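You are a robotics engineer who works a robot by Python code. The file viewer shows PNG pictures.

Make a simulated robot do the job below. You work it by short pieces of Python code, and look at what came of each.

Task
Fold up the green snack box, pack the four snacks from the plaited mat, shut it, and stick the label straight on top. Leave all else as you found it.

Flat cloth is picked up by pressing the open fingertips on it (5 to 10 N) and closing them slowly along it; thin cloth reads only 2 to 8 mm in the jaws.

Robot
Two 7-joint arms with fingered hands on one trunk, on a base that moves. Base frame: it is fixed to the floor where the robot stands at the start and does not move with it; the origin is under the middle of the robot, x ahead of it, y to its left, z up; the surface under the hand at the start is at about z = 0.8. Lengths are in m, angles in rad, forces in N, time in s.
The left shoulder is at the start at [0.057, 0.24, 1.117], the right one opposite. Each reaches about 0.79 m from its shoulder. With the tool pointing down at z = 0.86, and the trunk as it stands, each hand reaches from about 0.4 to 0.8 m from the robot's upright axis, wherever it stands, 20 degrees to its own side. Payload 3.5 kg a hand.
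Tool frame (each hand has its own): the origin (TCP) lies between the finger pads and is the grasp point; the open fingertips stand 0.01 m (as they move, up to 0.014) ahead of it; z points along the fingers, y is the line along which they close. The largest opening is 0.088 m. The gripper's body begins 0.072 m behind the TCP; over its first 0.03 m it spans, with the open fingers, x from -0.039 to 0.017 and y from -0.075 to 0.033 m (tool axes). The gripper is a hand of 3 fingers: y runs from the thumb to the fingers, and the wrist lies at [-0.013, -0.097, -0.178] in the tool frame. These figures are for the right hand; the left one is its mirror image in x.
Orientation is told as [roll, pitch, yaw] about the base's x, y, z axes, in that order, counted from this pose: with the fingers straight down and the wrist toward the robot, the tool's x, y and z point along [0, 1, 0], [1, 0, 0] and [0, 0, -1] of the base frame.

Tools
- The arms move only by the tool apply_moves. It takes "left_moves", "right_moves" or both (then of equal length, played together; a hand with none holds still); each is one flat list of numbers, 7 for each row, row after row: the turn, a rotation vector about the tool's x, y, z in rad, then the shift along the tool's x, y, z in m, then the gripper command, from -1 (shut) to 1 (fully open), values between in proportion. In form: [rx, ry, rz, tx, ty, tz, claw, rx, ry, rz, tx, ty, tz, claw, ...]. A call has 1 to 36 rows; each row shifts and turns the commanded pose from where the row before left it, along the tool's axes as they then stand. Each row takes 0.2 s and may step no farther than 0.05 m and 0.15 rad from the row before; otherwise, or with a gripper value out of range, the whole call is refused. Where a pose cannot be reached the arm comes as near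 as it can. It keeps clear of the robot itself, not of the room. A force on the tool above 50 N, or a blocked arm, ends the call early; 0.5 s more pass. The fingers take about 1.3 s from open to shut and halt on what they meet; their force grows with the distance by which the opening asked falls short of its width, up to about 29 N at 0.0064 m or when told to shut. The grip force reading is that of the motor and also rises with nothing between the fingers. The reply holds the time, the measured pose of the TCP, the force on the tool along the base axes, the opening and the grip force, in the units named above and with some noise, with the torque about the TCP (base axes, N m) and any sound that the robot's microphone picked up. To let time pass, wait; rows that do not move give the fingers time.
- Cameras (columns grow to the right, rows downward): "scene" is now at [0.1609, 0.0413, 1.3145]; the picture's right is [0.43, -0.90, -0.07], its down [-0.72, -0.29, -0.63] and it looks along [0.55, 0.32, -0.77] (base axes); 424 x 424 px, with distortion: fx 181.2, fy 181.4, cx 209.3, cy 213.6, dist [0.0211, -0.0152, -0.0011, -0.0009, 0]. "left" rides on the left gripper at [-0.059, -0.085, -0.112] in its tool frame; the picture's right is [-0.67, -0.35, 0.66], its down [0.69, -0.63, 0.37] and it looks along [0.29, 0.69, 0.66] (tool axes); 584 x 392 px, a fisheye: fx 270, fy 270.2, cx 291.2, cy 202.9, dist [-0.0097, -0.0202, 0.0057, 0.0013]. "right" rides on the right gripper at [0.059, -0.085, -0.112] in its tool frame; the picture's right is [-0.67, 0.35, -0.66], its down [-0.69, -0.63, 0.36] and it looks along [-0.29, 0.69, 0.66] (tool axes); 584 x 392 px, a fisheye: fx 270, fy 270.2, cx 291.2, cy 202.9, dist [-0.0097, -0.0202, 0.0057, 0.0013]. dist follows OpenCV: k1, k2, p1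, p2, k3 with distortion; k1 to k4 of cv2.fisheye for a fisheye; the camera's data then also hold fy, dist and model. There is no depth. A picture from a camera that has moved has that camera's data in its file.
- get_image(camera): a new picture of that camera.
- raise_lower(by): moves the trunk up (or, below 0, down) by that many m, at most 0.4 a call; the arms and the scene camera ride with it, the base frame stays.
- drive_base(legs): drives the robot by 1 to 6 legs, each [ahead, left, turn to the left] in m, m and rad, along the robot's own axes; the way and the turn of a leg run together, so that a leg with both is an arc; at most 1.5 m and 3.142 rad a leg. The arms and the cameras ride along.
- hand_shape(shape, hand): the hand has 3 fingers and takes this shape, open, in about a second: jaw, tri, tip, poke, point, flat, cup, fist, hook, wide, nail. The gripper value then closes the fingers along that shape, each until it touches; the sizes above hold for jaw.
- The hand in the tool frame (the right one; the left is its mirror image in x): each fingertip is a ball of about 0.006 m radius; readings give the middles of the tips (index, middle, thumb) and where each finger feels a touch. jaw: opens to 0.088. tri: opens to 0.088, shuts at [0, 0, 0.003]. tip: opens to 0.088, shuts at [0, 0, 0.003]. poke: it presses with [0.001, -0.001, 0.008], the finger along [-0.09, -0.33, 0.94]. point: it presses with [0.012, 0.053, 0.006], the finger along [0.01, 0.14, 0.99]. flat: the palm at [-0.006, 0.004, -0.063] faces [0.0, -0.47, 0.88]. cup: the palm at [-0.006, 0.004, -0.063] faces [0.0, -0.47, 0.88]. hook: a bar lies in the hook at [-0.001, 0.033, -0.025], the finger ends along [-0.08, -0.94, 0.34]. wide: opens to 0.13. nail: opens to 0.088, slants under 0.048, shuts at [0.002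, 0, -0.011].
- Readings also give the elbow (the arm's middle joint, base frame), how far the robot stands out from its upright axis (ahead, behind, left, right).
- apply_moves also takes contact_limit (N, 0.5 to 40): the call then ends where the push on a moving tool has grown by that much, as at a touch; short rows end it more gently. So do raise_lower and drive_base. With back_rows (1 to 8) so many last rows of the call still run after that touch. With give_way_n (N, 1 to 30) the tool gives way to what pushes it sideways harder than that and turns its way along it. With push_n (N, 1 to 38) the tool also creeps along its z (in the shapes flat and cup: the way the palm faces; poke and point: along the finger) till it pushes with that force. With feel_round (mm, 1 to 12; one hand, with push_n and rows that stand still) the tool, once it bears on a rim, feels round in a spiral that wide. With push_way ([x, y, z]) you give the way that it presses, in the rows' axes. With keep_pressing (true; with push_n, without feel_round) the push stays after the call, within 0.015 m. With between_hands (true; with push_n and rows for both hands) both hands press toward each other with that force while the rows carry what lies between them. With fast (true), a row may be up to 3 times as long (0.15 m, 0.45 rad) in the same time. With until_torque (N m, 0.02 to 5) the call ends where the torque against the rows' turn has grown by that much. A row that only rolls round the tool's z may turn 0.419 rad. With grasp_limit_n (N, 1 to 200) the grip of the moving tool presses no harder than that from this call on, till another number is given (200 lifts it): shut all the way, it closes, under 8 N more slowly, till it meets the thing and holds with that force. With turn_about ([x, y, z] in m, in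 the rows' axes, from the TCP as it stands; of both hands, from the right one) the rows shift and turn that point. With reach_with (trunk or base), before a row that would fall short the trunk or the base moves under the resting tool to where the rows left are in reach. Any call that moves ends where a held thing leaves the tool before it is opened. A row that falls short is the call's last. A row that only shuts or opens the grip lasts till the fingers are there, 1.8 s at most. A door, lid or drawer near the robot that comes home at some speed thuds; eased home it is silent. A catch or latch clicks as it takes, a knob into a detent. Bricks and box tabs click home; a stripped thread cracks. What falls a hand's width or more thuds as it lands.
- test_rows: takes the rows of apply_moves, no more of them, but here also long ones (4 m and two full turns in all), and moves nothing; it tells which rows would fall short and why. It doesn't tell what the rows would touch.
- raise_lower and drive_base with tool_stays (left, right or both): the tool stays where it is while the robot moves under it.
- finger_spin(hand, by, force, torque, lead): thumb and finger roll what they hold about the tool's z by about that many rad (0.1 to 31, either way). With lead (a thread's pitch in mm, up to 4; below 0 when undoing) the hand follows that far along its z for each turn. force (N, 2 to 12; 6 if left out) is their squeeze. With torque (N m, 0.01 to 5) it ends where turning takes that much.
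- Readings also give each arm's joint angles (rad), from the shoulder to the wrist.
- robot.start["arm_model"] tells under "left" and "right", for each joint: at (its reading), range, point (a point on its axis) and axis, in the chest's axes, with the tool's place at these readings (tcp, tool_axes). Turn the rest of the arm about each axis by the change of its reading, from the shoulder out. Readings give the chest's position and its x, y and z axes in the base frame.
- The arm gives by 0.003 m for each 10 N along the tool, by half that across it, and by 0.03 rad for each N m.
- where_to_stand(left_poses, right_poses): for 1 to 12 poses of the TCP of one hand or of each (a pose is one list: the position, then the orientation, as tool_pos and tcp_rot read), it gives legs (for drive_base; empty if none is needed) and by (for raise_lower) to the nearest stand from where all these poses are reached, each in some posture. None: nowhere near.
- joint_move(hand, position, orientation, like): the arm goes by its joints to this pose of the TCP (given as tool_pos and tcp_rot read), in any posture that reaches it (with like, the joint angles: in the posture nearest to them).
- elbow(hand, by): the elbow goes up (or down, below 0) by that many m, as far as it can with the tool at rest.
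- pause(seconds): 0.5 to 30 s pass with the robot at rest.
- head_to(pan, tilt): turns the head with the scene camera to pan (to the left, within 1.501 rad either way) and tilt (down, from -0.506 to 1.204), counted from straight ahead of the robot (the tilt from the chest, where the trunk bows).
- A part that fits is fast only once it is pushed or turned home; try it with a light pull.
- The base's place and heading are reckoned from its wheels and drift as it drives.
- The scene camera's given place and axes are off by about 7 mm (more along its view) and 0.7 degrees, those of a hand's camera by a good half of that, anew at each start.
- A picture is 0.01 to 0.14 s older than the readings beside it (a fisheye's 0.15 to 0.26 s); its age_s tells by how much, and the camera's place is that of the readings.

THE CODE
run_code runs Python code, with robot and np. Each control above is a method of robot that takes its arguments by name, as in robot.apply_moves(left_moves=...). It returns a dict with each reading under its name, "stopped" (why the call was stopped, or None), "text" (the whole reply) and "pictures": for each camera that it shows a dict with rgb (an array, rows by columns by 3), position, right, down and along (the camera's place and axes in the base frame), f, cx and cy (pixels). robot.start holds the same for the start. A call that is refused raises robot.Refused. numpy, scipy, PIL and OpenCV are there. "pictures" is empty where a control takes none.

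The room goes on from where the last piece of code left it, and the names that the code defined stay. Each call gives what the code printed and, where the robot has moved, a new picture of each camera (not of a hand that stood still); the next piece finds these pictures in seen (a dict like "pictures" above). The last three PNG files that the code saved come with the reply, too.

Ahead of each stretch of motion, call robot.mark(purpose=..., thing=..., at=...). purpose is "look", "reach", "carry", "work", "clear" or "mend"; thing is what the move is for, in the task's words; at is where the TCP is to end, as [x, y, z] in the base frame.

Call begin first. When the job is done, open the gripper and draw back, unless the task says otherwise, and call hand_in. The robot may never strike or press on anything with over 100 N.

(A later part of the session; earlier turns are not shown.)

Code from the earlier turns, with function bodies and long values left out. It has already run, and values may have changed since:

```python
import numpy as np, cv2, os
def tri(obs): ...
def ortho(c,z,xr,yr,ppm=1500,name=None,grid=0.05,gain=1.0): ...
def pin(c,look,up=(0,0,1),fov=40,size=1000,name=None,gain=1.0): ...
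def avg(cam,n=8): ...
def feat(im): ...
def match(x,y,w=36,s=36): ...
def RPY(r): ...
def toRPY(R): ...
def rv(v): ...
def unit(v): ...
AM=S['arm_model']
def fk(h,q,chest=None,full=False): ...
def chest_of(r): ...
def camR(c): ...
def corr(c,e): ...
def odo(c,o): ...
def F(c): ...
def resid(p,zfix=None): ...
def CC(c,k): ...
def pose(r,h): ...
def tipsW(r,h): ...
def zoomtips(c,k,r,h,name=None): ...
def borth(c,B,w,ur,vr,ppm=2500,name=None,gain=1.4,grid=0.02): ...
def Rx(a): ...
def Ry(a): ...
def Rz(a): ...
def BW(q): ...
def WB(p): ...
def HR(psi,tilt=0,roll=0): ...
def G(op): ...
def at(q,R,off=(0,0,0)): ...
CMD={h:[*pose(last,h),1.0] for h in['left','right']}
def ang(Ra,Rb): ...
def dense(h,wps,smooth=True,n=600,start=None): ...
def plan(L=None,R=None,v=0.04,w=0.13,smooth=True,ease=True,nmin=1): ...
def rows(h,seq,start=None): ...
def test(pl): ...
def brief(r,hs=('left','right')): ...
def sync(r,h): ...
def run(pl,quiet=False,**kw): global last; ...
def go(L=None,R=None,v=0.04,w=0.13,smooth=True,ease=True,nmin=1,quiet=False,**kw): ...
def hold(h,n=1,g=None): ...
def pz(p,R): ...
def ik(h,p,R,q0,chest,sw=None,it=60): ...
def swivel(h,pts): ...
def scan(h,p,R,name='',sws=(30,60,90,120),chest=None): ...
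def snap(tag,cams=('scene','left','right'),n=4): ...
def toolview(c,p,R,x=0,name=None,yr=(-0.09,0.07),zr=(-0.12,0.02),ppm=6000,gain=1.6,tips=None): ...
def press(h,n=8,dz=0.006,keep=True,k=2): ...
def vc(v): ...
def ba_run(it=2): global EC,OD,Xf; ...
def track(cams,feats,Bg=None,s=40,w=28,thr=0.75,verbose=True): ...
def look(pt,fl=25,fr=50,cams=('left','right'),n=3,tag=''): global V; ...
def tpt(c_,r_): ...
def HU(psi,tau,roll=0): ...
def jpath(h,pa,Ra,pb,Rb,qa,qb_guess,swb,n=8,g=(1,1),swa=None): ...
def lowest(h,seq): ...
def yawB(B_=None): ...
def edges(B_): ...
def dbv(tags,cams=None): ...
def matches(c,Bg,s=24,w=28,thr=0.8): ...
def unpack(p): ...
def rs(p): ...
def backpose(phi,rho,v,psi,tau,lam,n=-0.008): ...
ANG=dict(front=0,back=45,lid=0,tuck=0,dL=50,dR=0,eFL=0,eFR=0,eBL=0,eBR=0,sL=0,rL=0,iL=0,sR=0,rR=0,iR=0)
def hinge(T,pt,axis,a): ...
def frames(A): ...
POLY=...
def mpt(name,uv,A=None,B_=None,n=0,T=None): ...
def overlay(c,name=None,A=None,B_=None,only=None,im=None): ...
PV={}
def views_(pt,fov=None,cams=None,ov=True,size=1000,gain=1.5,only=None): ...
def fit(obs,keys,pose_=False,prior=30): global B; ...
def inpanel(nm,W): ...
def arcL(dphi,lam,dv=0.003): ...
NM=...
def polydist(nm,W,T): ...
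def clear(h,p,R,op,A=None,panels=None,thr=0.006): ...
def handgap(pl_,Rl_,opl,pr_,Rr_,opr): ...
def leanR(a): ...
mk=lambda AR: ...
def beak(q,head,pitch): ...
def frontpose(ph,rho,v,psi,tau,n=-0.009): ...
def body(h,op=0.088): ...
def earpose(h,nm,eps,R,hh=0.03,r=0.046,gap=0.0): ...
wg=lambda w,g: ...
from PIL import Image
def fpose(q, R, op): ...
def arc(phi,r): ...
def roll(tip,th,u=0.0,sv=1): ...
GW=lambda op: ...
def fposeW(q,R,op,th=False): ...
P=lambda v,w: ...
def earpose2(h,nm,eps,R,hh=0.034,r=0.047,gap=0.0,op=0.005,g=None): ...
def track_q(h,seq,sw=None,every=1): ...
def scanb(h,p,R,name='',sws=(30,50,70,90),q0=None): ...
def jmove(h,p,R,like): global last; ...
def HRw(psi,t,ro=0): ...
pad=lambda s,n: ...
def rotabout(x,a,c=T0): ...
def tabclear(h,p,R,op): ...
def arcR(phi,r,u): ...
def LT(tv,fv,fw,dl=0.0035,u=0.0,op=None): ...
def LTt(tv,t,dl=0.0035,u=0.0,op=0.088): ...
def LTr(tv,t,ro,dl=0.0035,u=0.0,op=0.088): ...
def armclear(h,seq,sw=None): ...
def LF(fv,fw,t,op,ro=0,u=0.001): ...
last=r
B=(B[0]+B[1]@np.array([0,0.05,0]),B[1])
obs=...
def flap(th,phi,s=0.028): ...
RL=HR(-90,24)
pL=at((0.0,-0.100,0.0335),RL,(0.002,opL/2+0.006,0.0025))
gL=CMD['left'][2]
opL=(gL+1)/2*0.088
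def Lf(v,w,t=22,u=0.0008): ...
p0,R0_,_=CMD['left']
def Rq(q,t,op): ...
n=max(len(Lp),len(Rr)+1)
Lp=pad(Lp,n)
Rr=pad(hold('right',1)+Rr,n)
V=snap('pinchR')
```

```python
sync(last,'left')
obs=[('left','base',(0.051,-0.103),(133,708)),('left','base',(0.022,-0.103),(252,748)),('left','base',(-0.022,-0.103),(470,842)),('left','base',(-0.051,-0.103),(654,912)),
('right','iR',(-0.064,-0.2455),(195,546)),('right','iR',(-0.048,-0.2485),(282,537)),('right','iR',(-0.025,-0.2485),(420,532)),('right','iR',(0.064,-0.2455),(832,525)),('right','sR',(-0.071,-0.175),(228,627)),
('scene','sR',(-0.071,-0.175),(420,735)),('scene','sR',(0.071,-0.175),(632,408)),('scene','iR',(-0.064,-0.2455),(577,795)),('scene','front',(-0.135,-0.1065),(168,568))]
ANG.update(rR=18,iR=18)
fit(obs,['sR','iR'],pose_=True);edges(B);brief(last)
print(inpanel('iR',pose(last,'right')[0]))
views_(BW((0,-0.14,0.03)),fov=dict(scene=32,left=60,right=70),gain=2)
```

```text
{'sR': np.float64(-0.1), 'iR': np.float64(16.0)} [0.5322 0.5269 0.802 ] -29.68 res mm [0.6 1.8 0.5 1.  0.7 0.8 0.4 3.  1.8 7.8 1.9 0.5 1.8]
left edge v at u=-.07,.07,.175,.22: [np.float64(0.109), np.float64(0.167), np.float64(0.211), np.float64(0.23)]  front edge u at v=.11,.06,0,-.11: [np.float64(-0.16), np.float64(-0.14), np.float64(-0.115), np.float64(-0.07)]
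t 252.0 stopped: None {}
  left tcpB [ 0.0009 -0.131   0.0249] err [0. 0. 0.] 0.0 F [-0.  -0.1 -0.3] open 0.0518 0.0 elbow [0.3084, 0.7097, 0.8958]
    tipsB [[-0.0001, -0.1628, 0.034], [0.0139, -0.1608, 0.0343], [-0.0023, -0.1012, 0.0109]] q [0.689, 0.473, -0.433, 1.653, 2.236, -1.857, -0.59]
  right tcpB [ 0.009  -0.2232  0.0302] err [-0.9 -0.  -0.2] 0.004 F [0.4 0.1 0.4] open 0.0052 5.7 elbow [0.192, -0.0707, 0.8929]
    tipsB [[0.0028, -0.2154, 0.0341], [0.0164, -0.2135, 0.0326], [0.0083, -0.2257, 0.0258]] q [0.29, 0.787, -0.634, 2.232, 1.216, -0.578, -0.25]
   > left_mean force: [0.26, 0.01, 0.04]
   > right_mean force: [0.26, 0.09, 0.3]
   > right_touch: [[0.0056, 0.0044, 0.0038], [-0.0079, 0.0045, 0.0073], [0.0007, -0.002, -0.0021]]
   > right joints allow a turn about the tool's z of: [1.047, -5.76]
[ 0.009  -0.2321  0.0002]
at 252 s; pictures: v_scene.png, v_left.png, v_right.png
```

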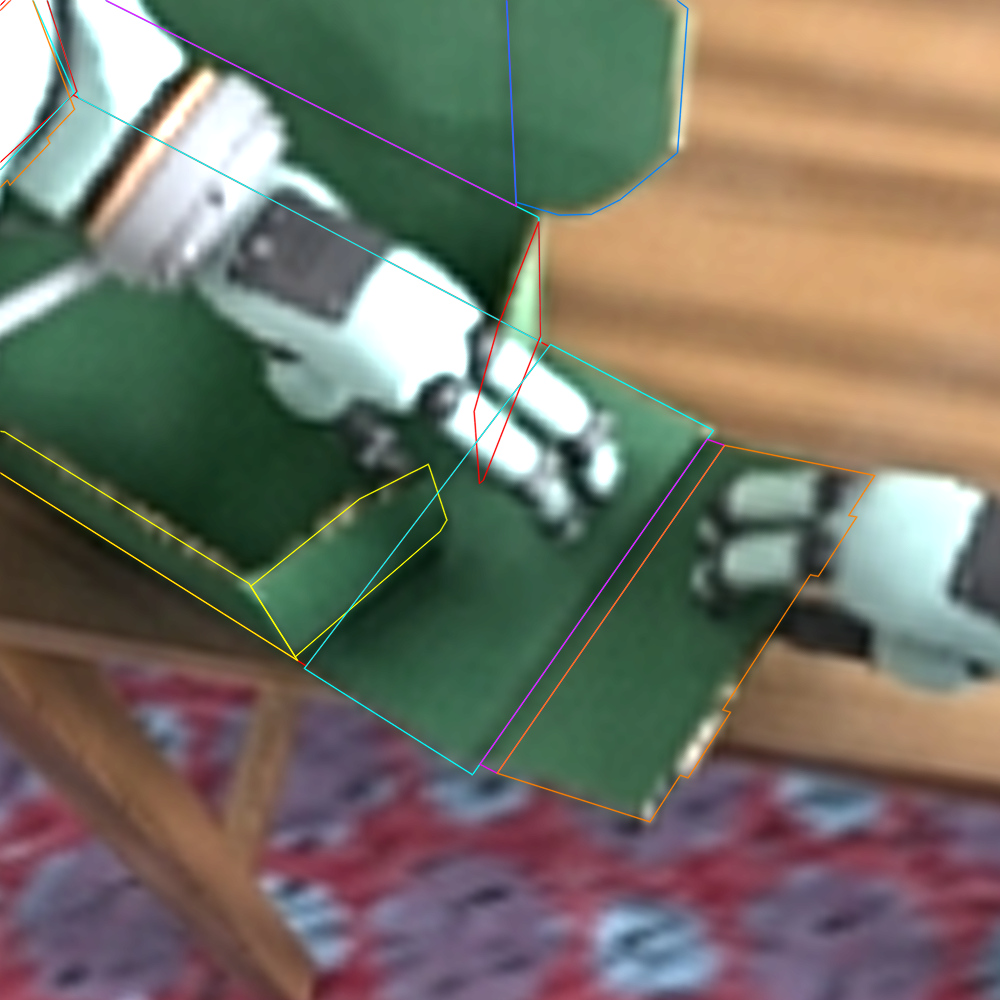

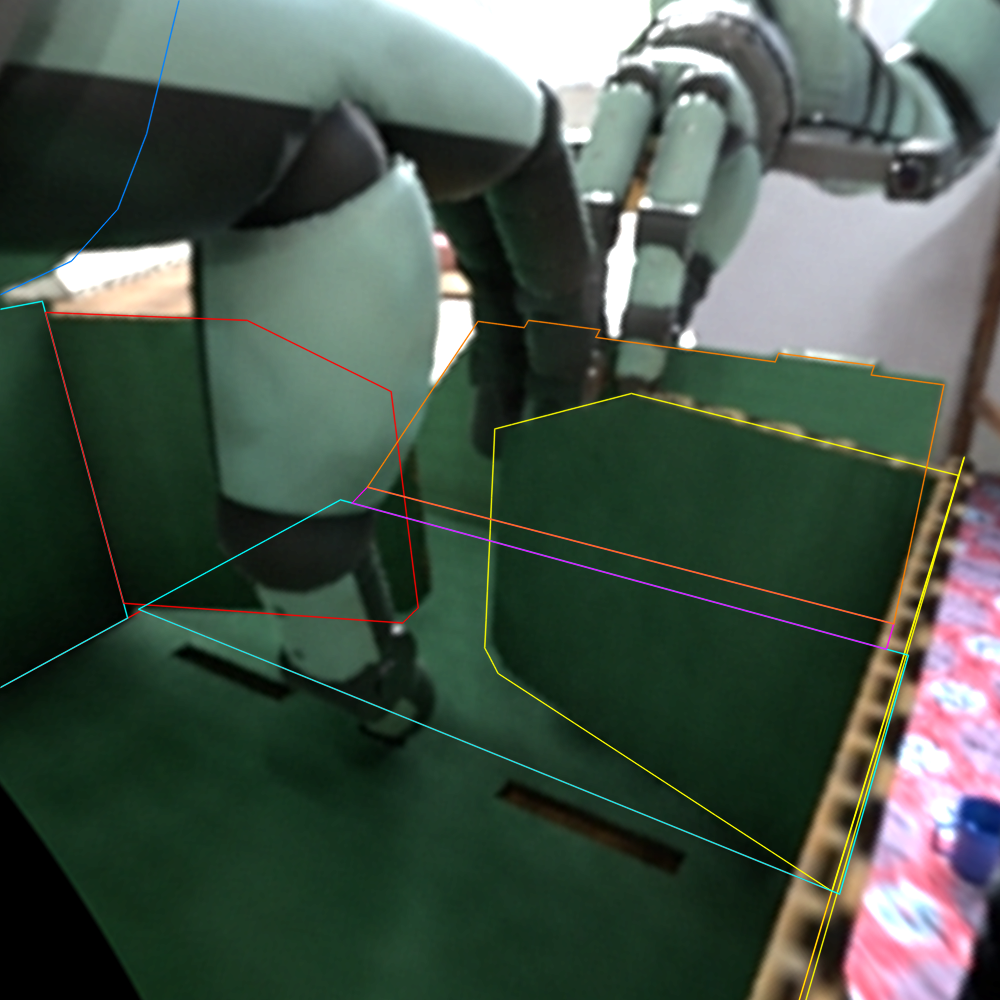

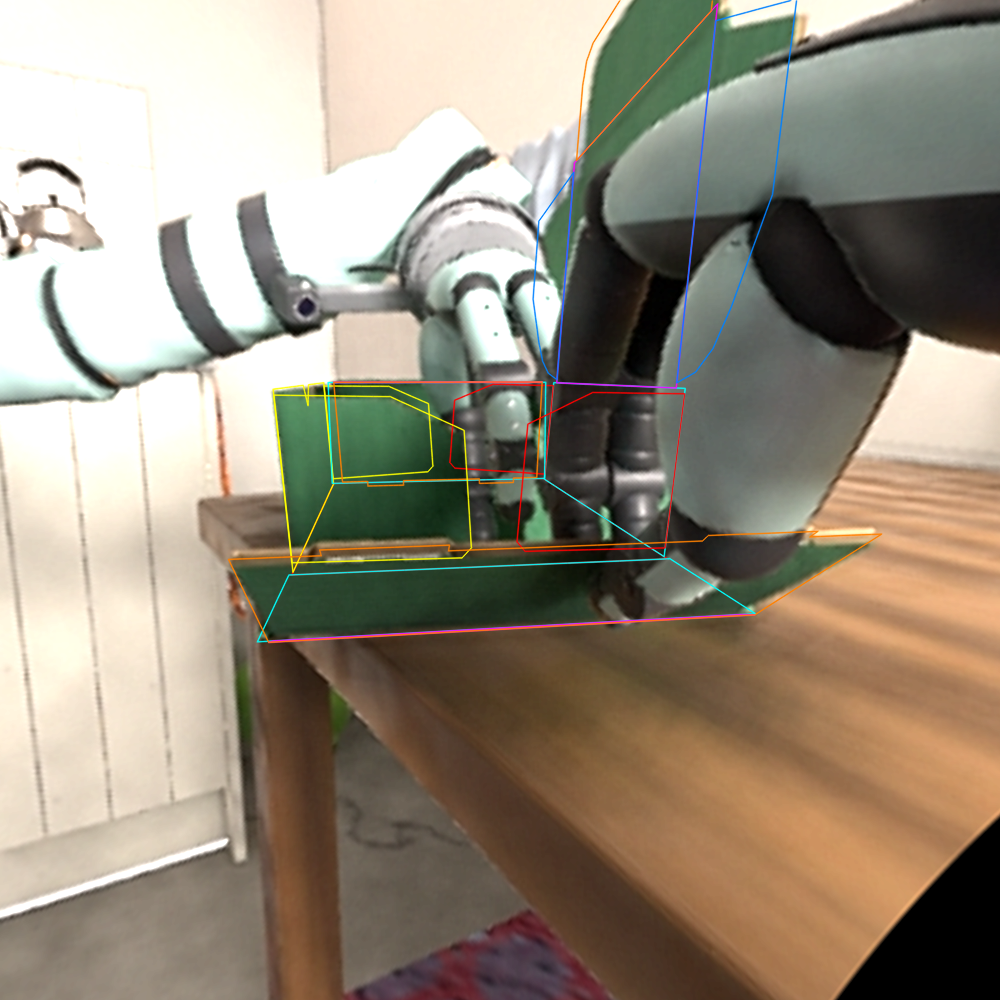

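```python
print(AM['left']['range'],AM['right']['range'])
pl=plan(L=[Lf(-0.158,0.0375,20),Lf(-0.135,0.0375,20),Lf(-0.101,0.0375,20)],v=0.012)
t_=test(pl);print(armclear('left',pl['left'][-1:]),clear('left',pl['left'][-1][0],pl['left'][-1][1],opL,A=dict(ANG,eFR=102,eBR=102)))
robot.mark(purpose='work',thing='green snack box, right ears',at=[float(x) for x in pl['left'][-1][0]])
r=run(pl)
V=snap('hook');views_(BW((0,-0.12,0.03)),fov=dict(scene=32,left=60,right=60),gain=2)
```

```text
[[-1.15192, 2.96706], [-0.40143, 2.56563], [-2.56563, 2.56563], [0.03491, 2.51327], [-2.86234, 2.86234], [-2.86234, 2.86234], [-3.00197, 3.00197]] [[-1.15192, 2.96706], [-0.40143, 2.56563], [-2.56563, 2.56563], [0.03491, 2.51327], [-2.86234, 2.86234], [-2.86234, 2.86234], [-3.00197, 3.00197]]
every row is in reach
left fingertips at the last pose, as now bent (base frame): [[0.476, 0.442, 0.837], [0.488, 0.435, 0.837], [0.511, 0.493, 0.816]]
[np.float64(0.083)] ['mid/eBR 0', 'mDIP/eBR 2', 'idx/eFR 0', 'iPIP/eFR 5', 'iDIP/eFR -6']
t 254.1 stopped: None {}
  left tcpB [-0.0022 -0.0699  0.0271] err [-0.7  0.9 -1.9] 0.009 F [ 0.2 -1.8  0.1] open 0.0519 0.0 elbow [0.3285, 0.726, 0.9194]
    tipsB [[-0.0069, -0.1016, 0.0354], [0.0072, -0.1013, 0.0357], [-0.002, -0.0397, 0.0139]] q [0.784, 0.567, -0.438, 1.484, 2.456, -2.046, -0.679]
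   > left_touch: [-, [0.0101, 0.0272, 0.0009], -]
   > right_touch: [[0.0057, 0.0056, 0.0045], [-0.0071, 0.0052, 0.0065], [-0.0002, -0.0015, -0.0032]]
   > left joints allow a turn about the tool's z of: [0.873, -2.793]
at 254 s; pictures: scene, left, v_scene.png, v_left.png, v_right.png
```

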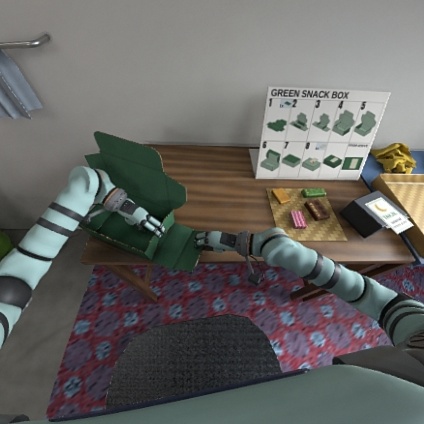

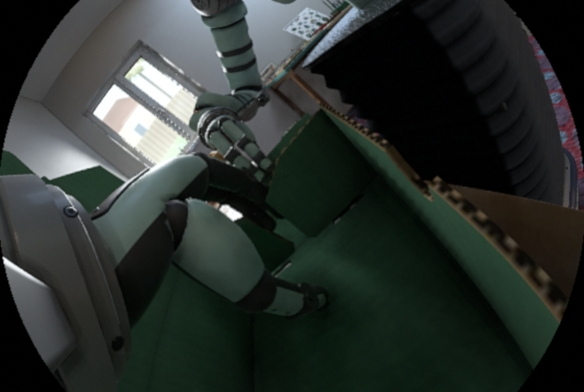

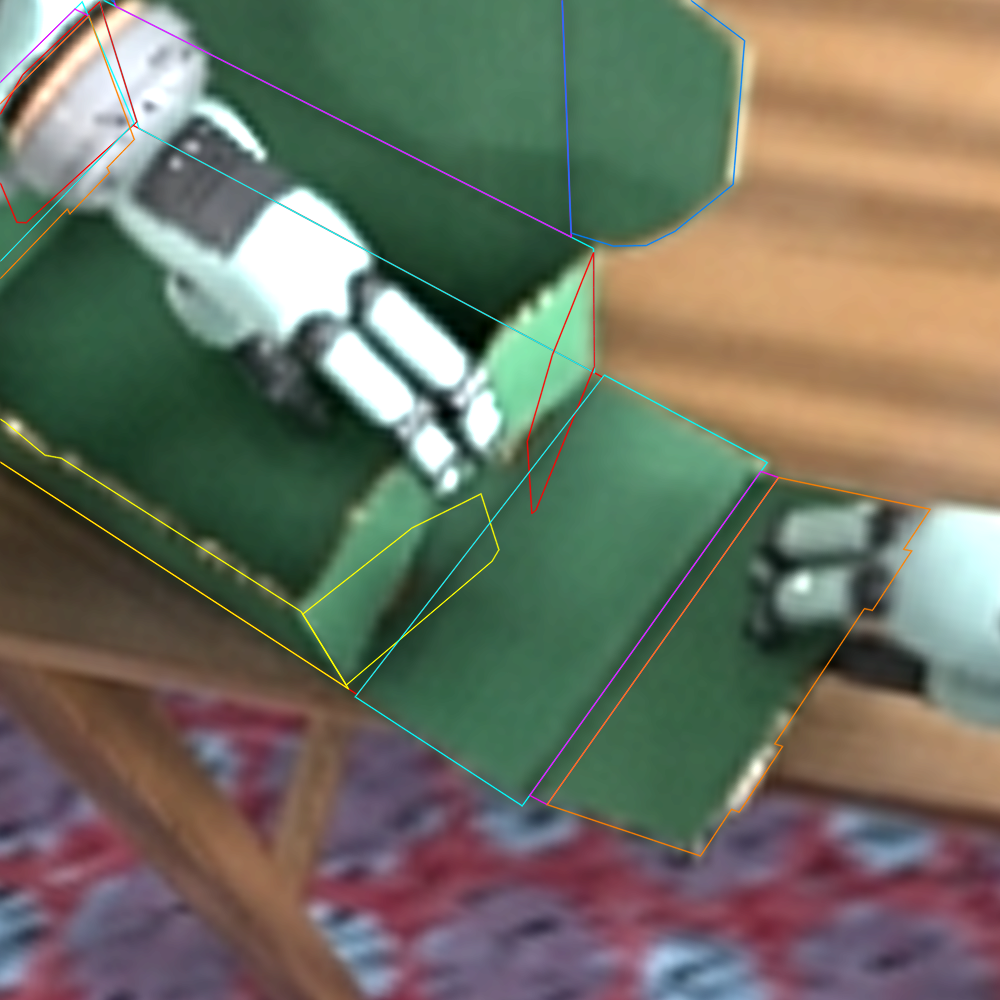

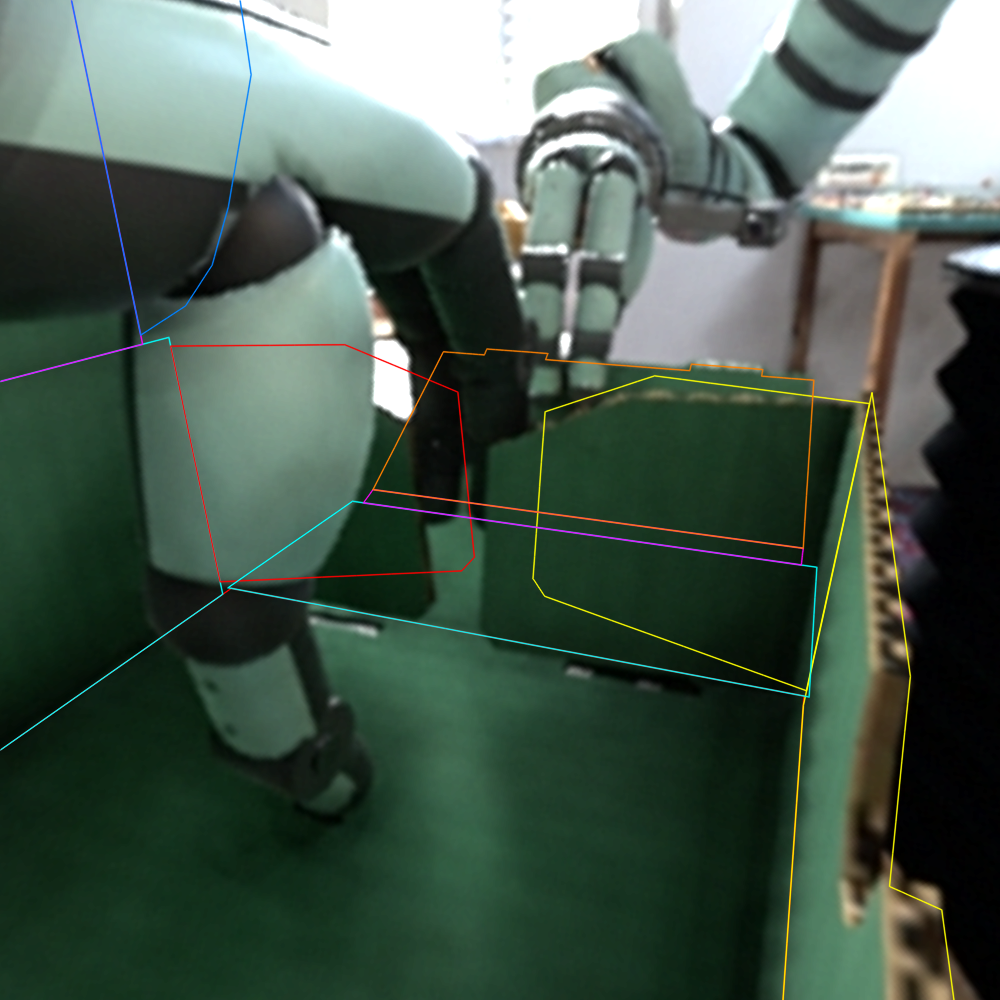

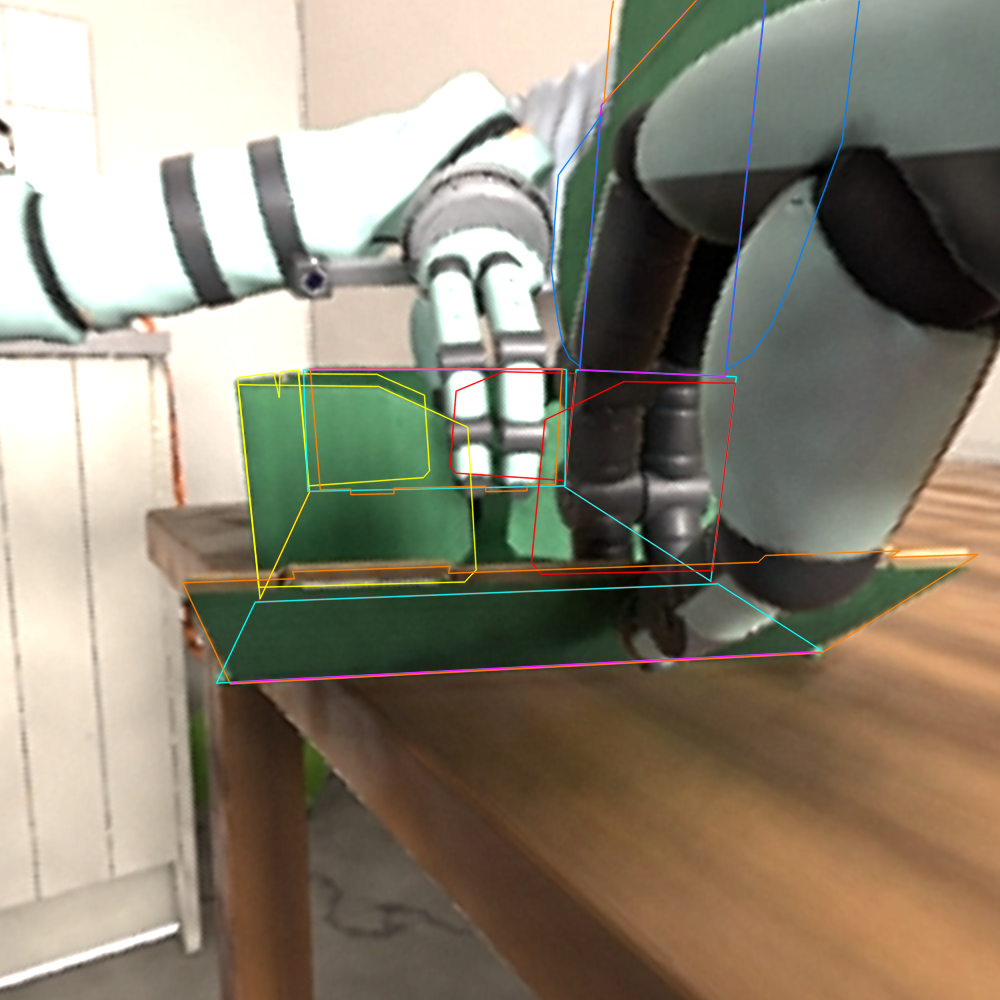

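```python
ANG.update(eFR=100,eBR=100,sR=0,rR=17,iR=17)
pLp=CMD['left'][0]+[0,0,-0.0105];RLp=CMD['left'][1]
pLa=pose(last,'left')[0]+[0,0,-0.006]
def flap(th,phi,s=0.050,u=0.009):
    A=dict(ANG,sR=th,rR=phi/2,iR=phi/2)
    return A,WB(mpt('iR',(u,-0.182-s),A=A,n=0.0002))
def Rpin(th,phi,t,yaw=0):
    A,q=flap(th,phi);R=HR(90+yaw,t);return (BW(q),R,-1.0)
WP=[(0,34,36,6.4),(10,36,35,5),(20,37,30,4),(30,38,24,3),(40,38,18,2),(50,38,12,1),(60,37,8,0),(70,35,4,0),(78,33,2,0)]
for th,phi,t,y in WP:
    A,q=flap(th,phi);p,R,_=Rpin(th,phi,t,y)
    print(th,phi,np.round(q,3),'mis',90-t-th-phi,handgap(pLa,RLp,opL,p,R,0.004),clear('left',pLa,RLp,opL,A=A,panels=['sR','rR','iR']),clear('right',p,R,0.004,A=A,thr=0.002,panels=['lid','dR','back','eBR','eFR','front']))
plR=plan(R=[Rpin(*w) for w in WP[1:]],v=0.015);test(plR);track_q('right',plR['right'],every=3)
```

```text
0 34 [ 0.009 -0.223  0.03 ] mis 20 mDIP-mDIP 90 [] []
10 36 [ 0.009 -0.215  0.051] mis 9 mPIP-mDIP 85 [] []
20 37 [ 0.009 -0.204  0.069] mis 3 mPIP-mDIP 74 [] []
30 38 [ 0.009 -0.189  0.084] mis -2 mPIP-mDIP 63 [] []
40 38 [ 0.009 -0.174  0.097] mis -6 mPIP-mDIP 54 [] []
50 38 [ 0.009 -0.156  0.106] mis -10 mPIP-mid 43 [] []
60 37 [ 0.009 -0.138  0.113] mis -15 mPIP-mid 35 [] []
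70 35 [ 0.009 -0.119  0.116] mis -19 mProx-mid 27 [] []
78 33 [ 0.009 -0.105  0.117] mis -23 mMCP-mid 19 [] []
every row is in reach
right fingertips at the last pose, as now bent (base frame): [[0.488, 0.441, 0.916], [0.5, 0.433, 0.916], [0.485, 0.427, 0.916]]
0 [ 0.01  -0.221  0.036] e0.000 [ 0.3   0.77 -0.62  2.24  1.19 -0.62 -0.19] wr [0.37 0.16 0.93] elb [ 0.2  -0.07  0.89]
3 [ 0.009 -0.201  0.072] e0.000 [ 0.43  0.67 -0.58  2.33  1.08 -1.    0.23] wr [0.38 0.19 0.98] elb [ 0.24 -0.04  0.88]
6 [ 0.009 -0.169  0.1  ] e0.000 [ 0.74  0.58 -0.67  2.28  1.17 -1.44  0.65] wr [0.4  0.24 1.05] elb [0.32 0.   0.91]
9 [ 0.009 -0.13   0.115] e0.000 [ 1.01  0.48 -0.76  2.11  1.32 -1.67  0.88] wr [0.43 0.3  1.08] elb [0.38 0.05 0.95]
12 [ 0.009 -0.105  0.117] e0.000 [ 1.11  0.42 -0.79  1.98  1.39 -1.72  0.91] wr [0.45 0.34 1.09] elb [0.4  0.08 0.97]
at 254 s; pictures: scene
```

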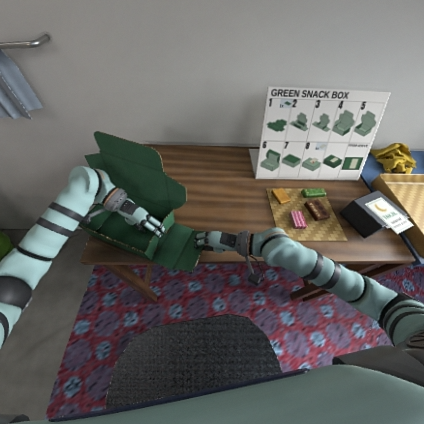

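```python
robot.mark(purpose='work',thing='green snack box, right side wall',at=[float(x) for x in Rpin(*WP[-1])[0]])
p0=CMD['left'][0].copy()
r=run({'left':[(p0+[0,0,-0.006],RLp,gL),(p0+[0,0,-0.010],RLp,gL),(p0+[0,0,-0.0115],RLp,gL)]})
F=r['left_contact_force'][2]
if F>9:
    r=go(R=[Rpin(*w) for w in WP[1:7]],v=0.015)
    brief(r,('left',))
V=snap('up60');ANG.update(sR=60,rR=18.5,iR=18.5);views_(BW((0,-0.12,0.05)),fov=dict(scene=32,left=60,right=70),gain=2)
```

```text
t 255.2 stopped: None {}
  left tcpB [-0.0017 -0.07    0.0217] err [-0.3  0.6  4.2] 0.005 F [ 0.3  2.6 15.6] open 0.0501 0.2 elbow [0.3232, 0.7232, 0.9194]
    tipsB [[-0.0065, -0.1018, 0.0296], [0.0076, -0.1015, 0.03], [-0.0024, -0.0408, 0.0091]] q [0.782, 0.562, -0.442, 1.471, 2.438, -2.046, -0.695]
   > left_touch: [[-0.0085, 0.032, -0.0197], [0.0099, 0.0266, 0.0011], [-0.004, -0.0348, 0.0091]]
   > right_touch: [[0.0062, 0.0054, 0.0032], [-0.0077, 0.0046, 0.0083], [-0.0001, -0.0025, -0.0028]]
   > left joints allow a turn about the tool's z of: [3.316, -2.618]
t 257.9 stopped: None {}
  right tcpB [ 0.0098 -0.1372  0.1117] err [ 0.9 -0.1 -1.1] 0.004 F [-0.8 -0.8 -1.6] open 0.0027 6.1 elbow [0.3695, 0.0417, 0.9453]
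    tipsB [[0.0045, -0.1288, 0.1102], [0.0187, -0.1298, 0.1093], [0.0088, -0.1415, 0.109]] q [0.955, 0.499, -0.745, 2.159, 1.285, -1.646, 0.857]
   > left_touch: [-, -, [-0.0037, -0.0245, 0.0092]]
   > right_touch: [[0.0041, 0.005, 0.0006], [-0.0088, 0.0027, 0.002], [0.0002, 0.0003, 0.0024]]
   > right joints allow a turn about the tool's z of: [1.047, -4.887]
t 257.9 stopped: None {}
  left tcpB [-0.0012 -0.0717  0.0187] err [-0.7 -1.1  1.2] 0.001 F [ 0.5 -2.3  8.4] open 0.0436 0.5 elbow [0.324, 0.7201, 0.9176]
    tipsB [[-0.006, -0.1014, 0.0256], [0.0076, -0.1023, 0.0258], [-0.0019, -0.0517, 0.0094]] q [0.777, 0.555, -0.442, 1.466, 2.435, -2.044, -0.7]
   > left_touch: [-, -, [-0.0037, -0.0245, 0.0092]]
   > right_touch: [[0.0041, 0.005, 0.0006], [-0.0088, 0.0027, 0.002], [0.0002, 0.0003, 0.0024]]
   > right joints allow a turn about the tool's z of: [1.047, -4.887]
at 258 s; pictures: scene, right, left, v_scene.png, v_left.png, v_right.png
```

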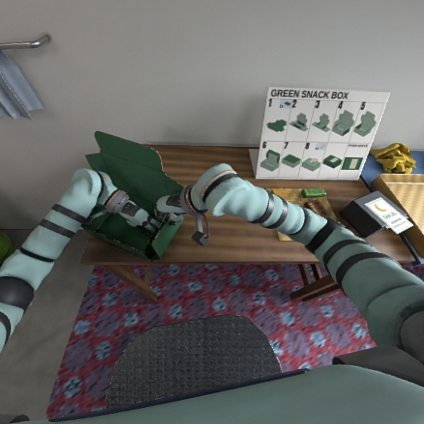

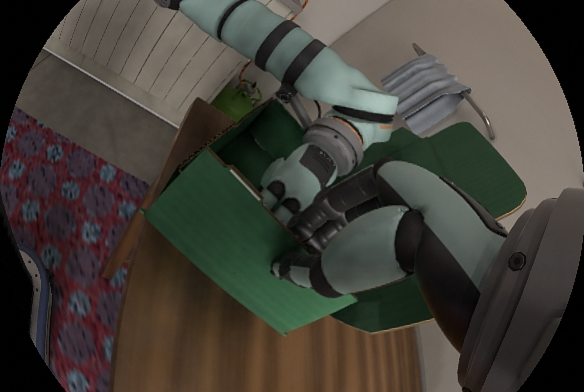

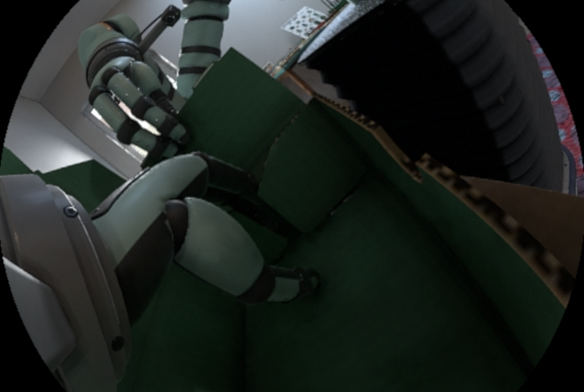

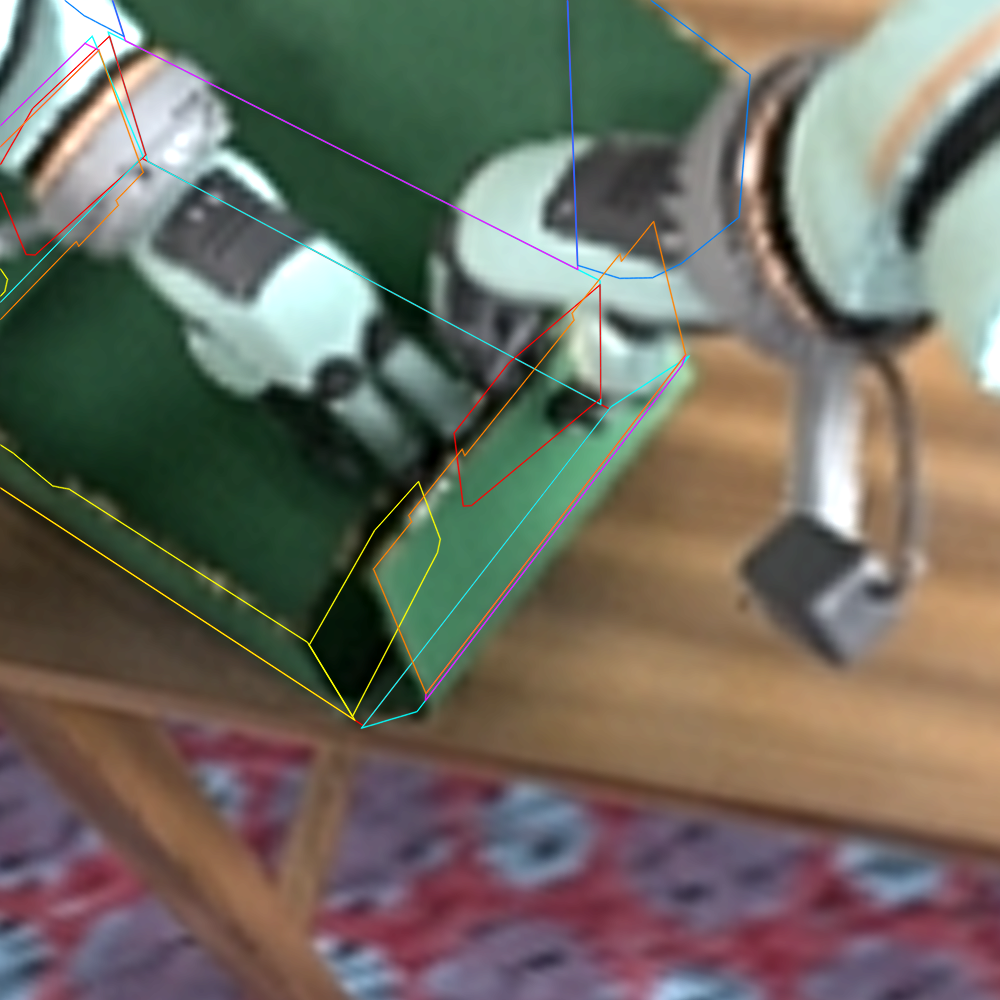

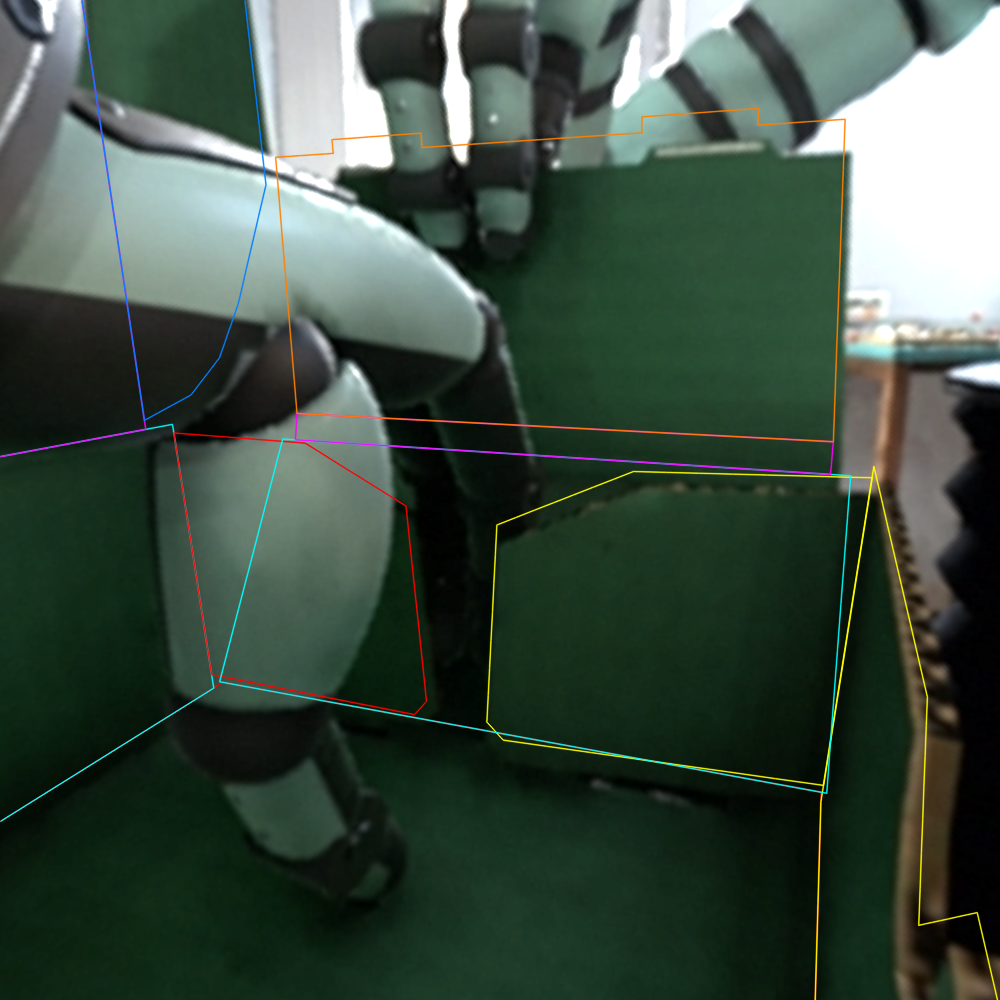

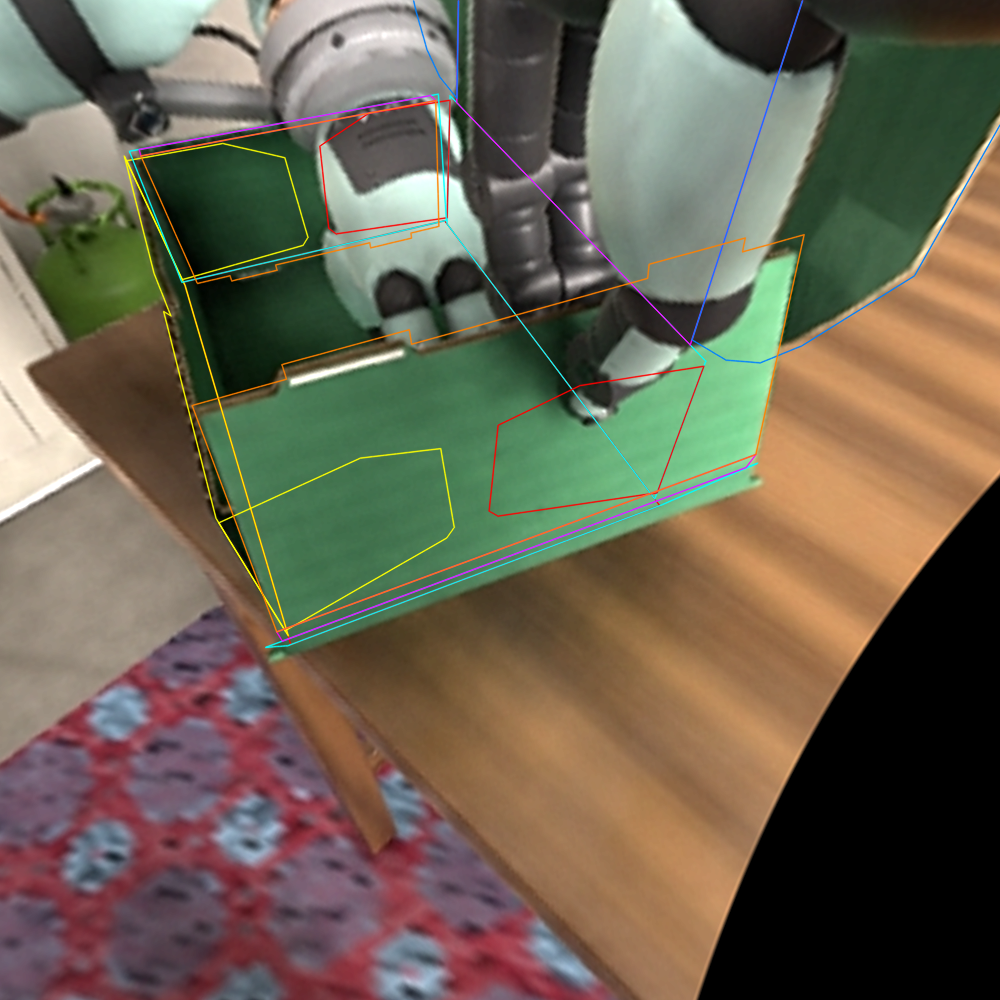

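```python
robot.mark(purpose='work',thing='green snack box, right side wall',at=[float(x) for x in Rpin(47,44,14)[0]])
up=plan(R=[Rpin(70,37,4),Rpin(80,36,1)],v=0.015)['right']
s0=list(CMD['right']);CMD['right']=list(up[-1])
dn=plan(R=[Rpin(64,40,7),Rpin(47,45,12)],v=0.02)['right'];CMD['right']=s0
r=run({'right':up+dn+[dn[-1]]*2});brief(r,('left',))
V=snap('rest');ANG.update(sR=47,rR=22,iR=23);views_(BW((0,-0.12,0.05)),fov=dict(scene=32,left=60,right=70),gain=2)
for psi in(-90,-80):
    Rh=HR(psi,1.2);pl=plan(L=[(CMD['left'][0]+[0,0,0.04],CMD['left'][1],gL),(BW((-0.006,0.0,0.05)),HR(psi,8),0.6),(BW((-0.006,0.036,0.015)),Rh,1.0)],v=0.03)
    test(pl);track_q('left',pl['left'],every=20);print(armclear('left',pl['left']),clear('left',BW((-0.006,0.036,0.006)),Rh,0.088,thr=0.012))
```

```text
t 260.3 stopped: None {}
  right tcpB [ 0.0076 -0.1568  0.1035] err [-2.2 -1.  -0.6] 0.005 F [-0.9  0.3  0.2] open 0.0028 5.9 elbow [0.3432, 0.0187, 0.9242]
    tipsB [[0.0022, -0.1483, 0.1026], [0.0164, -0.1492, 0.1016], [0.0067, -0.1608, 0.1016]] q [0.845, 0.548, -0.71, 2.239, 1.216, -1.559, 0.78]
   > left_mean force: [-0.19, -1.35, 9.58]
   > left_touch: [-, -, [-0.0051, -0.0265, 0.0085]]
   > right_mean force: [-0.8, 0.06, 0.17]
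   > right_touch: [[0.0057, 0.003, 0.0024], [-0.0082, 0.0024, 0.0027], [-0.0004, 0.0, 0.0025]]
   > right joints allow a turn about the tool's z of: [1.222, -4.887]
t 260.3 stopped: None {}
  left tcpB [-0.0014 -0.0715  0.0191] err [-0.8 -0.9  1.6] 0.001 F [-0.2 -1.8  9. ] open 0.0449 0.6 elbow [0.3294, 0.7215, 0.9203]
    tipsB [[-0.0062, -0.1011, 0.0259], [0.0074, -0.1022, 0.0262], [-0.0021, -0.0495, 0.0092]] q [0.778, 0.555, -0.443, 1.464, 2.435, -2.044, -0.7]
   > left_mean force: [-0.19, -1.35, 9.58]
   > left_touch: [-, -, [-0.0051, -0.0265, 0.0085]]
   > right_mean force: [-0.8, 0.06, 0.17]
   > right_touch: [[0.0057, 0.003, 0.0024], [-0.0082, 0.0024, 0.0027], [-0.0004, 0.0, 0.0025]]
   > right joints allow a turn about the tool's z of: [1.222, -4.887]
every row is in reach
left fingertips at the last pose, as now bent (base frame): [[0.525, 0.536, 0.811], [0.537, 0.529, 0.811], [0.555, 0.581, 0.812]]
0 [-0.001 -0.07   0.028] e0.000 [ 0.79  0.57 -0.44  1.48  2.45 -2.04 -0.68] wr [0.58 0.59 0.96] elb [0.33 0.72 0.92]
7 [-0.006  0.036  0.015] e0.000 [ 0.87  0.7  -0.46  1.39  2.34 -2.18 -0.72] wr [0.61 0.64 0.99] elb [0.34 0.75 0.96]
[np.float64(0.082), np.float64(0.103), np.float64(0.116), np.float64(0.123), np.float64(0.129), np.float64(0.124), np.float64(0.117), np.float64(0.114)] ['idx/base -1', 'mid/base -2', 'thumb/base -2', 'thumb/iL 9', 'tIP/iL 12']
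every row is in reach
left fingertips at the last pose, as now bent (base frame): [[0.529, 0.533, 0.811], [0.543, 0.529, 0.811], [0.551, 0.583, 0.812]]
0 [-0.001 -0.07   0.028] e0.000 [ 0.79  0.57 -0.44  1.48  2.45 -2.04 -0.68] wr [0.58 0.59 0.96] elb [0.33 0.72 0.92]
7 [-0.006  0.036  0.015] e0.000 [ 0.81  0.71 -0.41  1.47  2.23 -2.05 -0.64] wr [0.59 0.65 0.99] elb [0.33 0.76 0.95]
[np.float64(0.083), np.float64(0.104), np.float64(0.115), np.float64(0.123), np.float64(0.13), np.float64(0.124), np.float64(0.118), np.float64(0.114)] ['idx/base -1', 'mid/base -2', 'thumb/base -2', 'thumb/iL 10']
at 260 s; pictures: scene, right, v_scene.png, v_left.png, v_right.png
```

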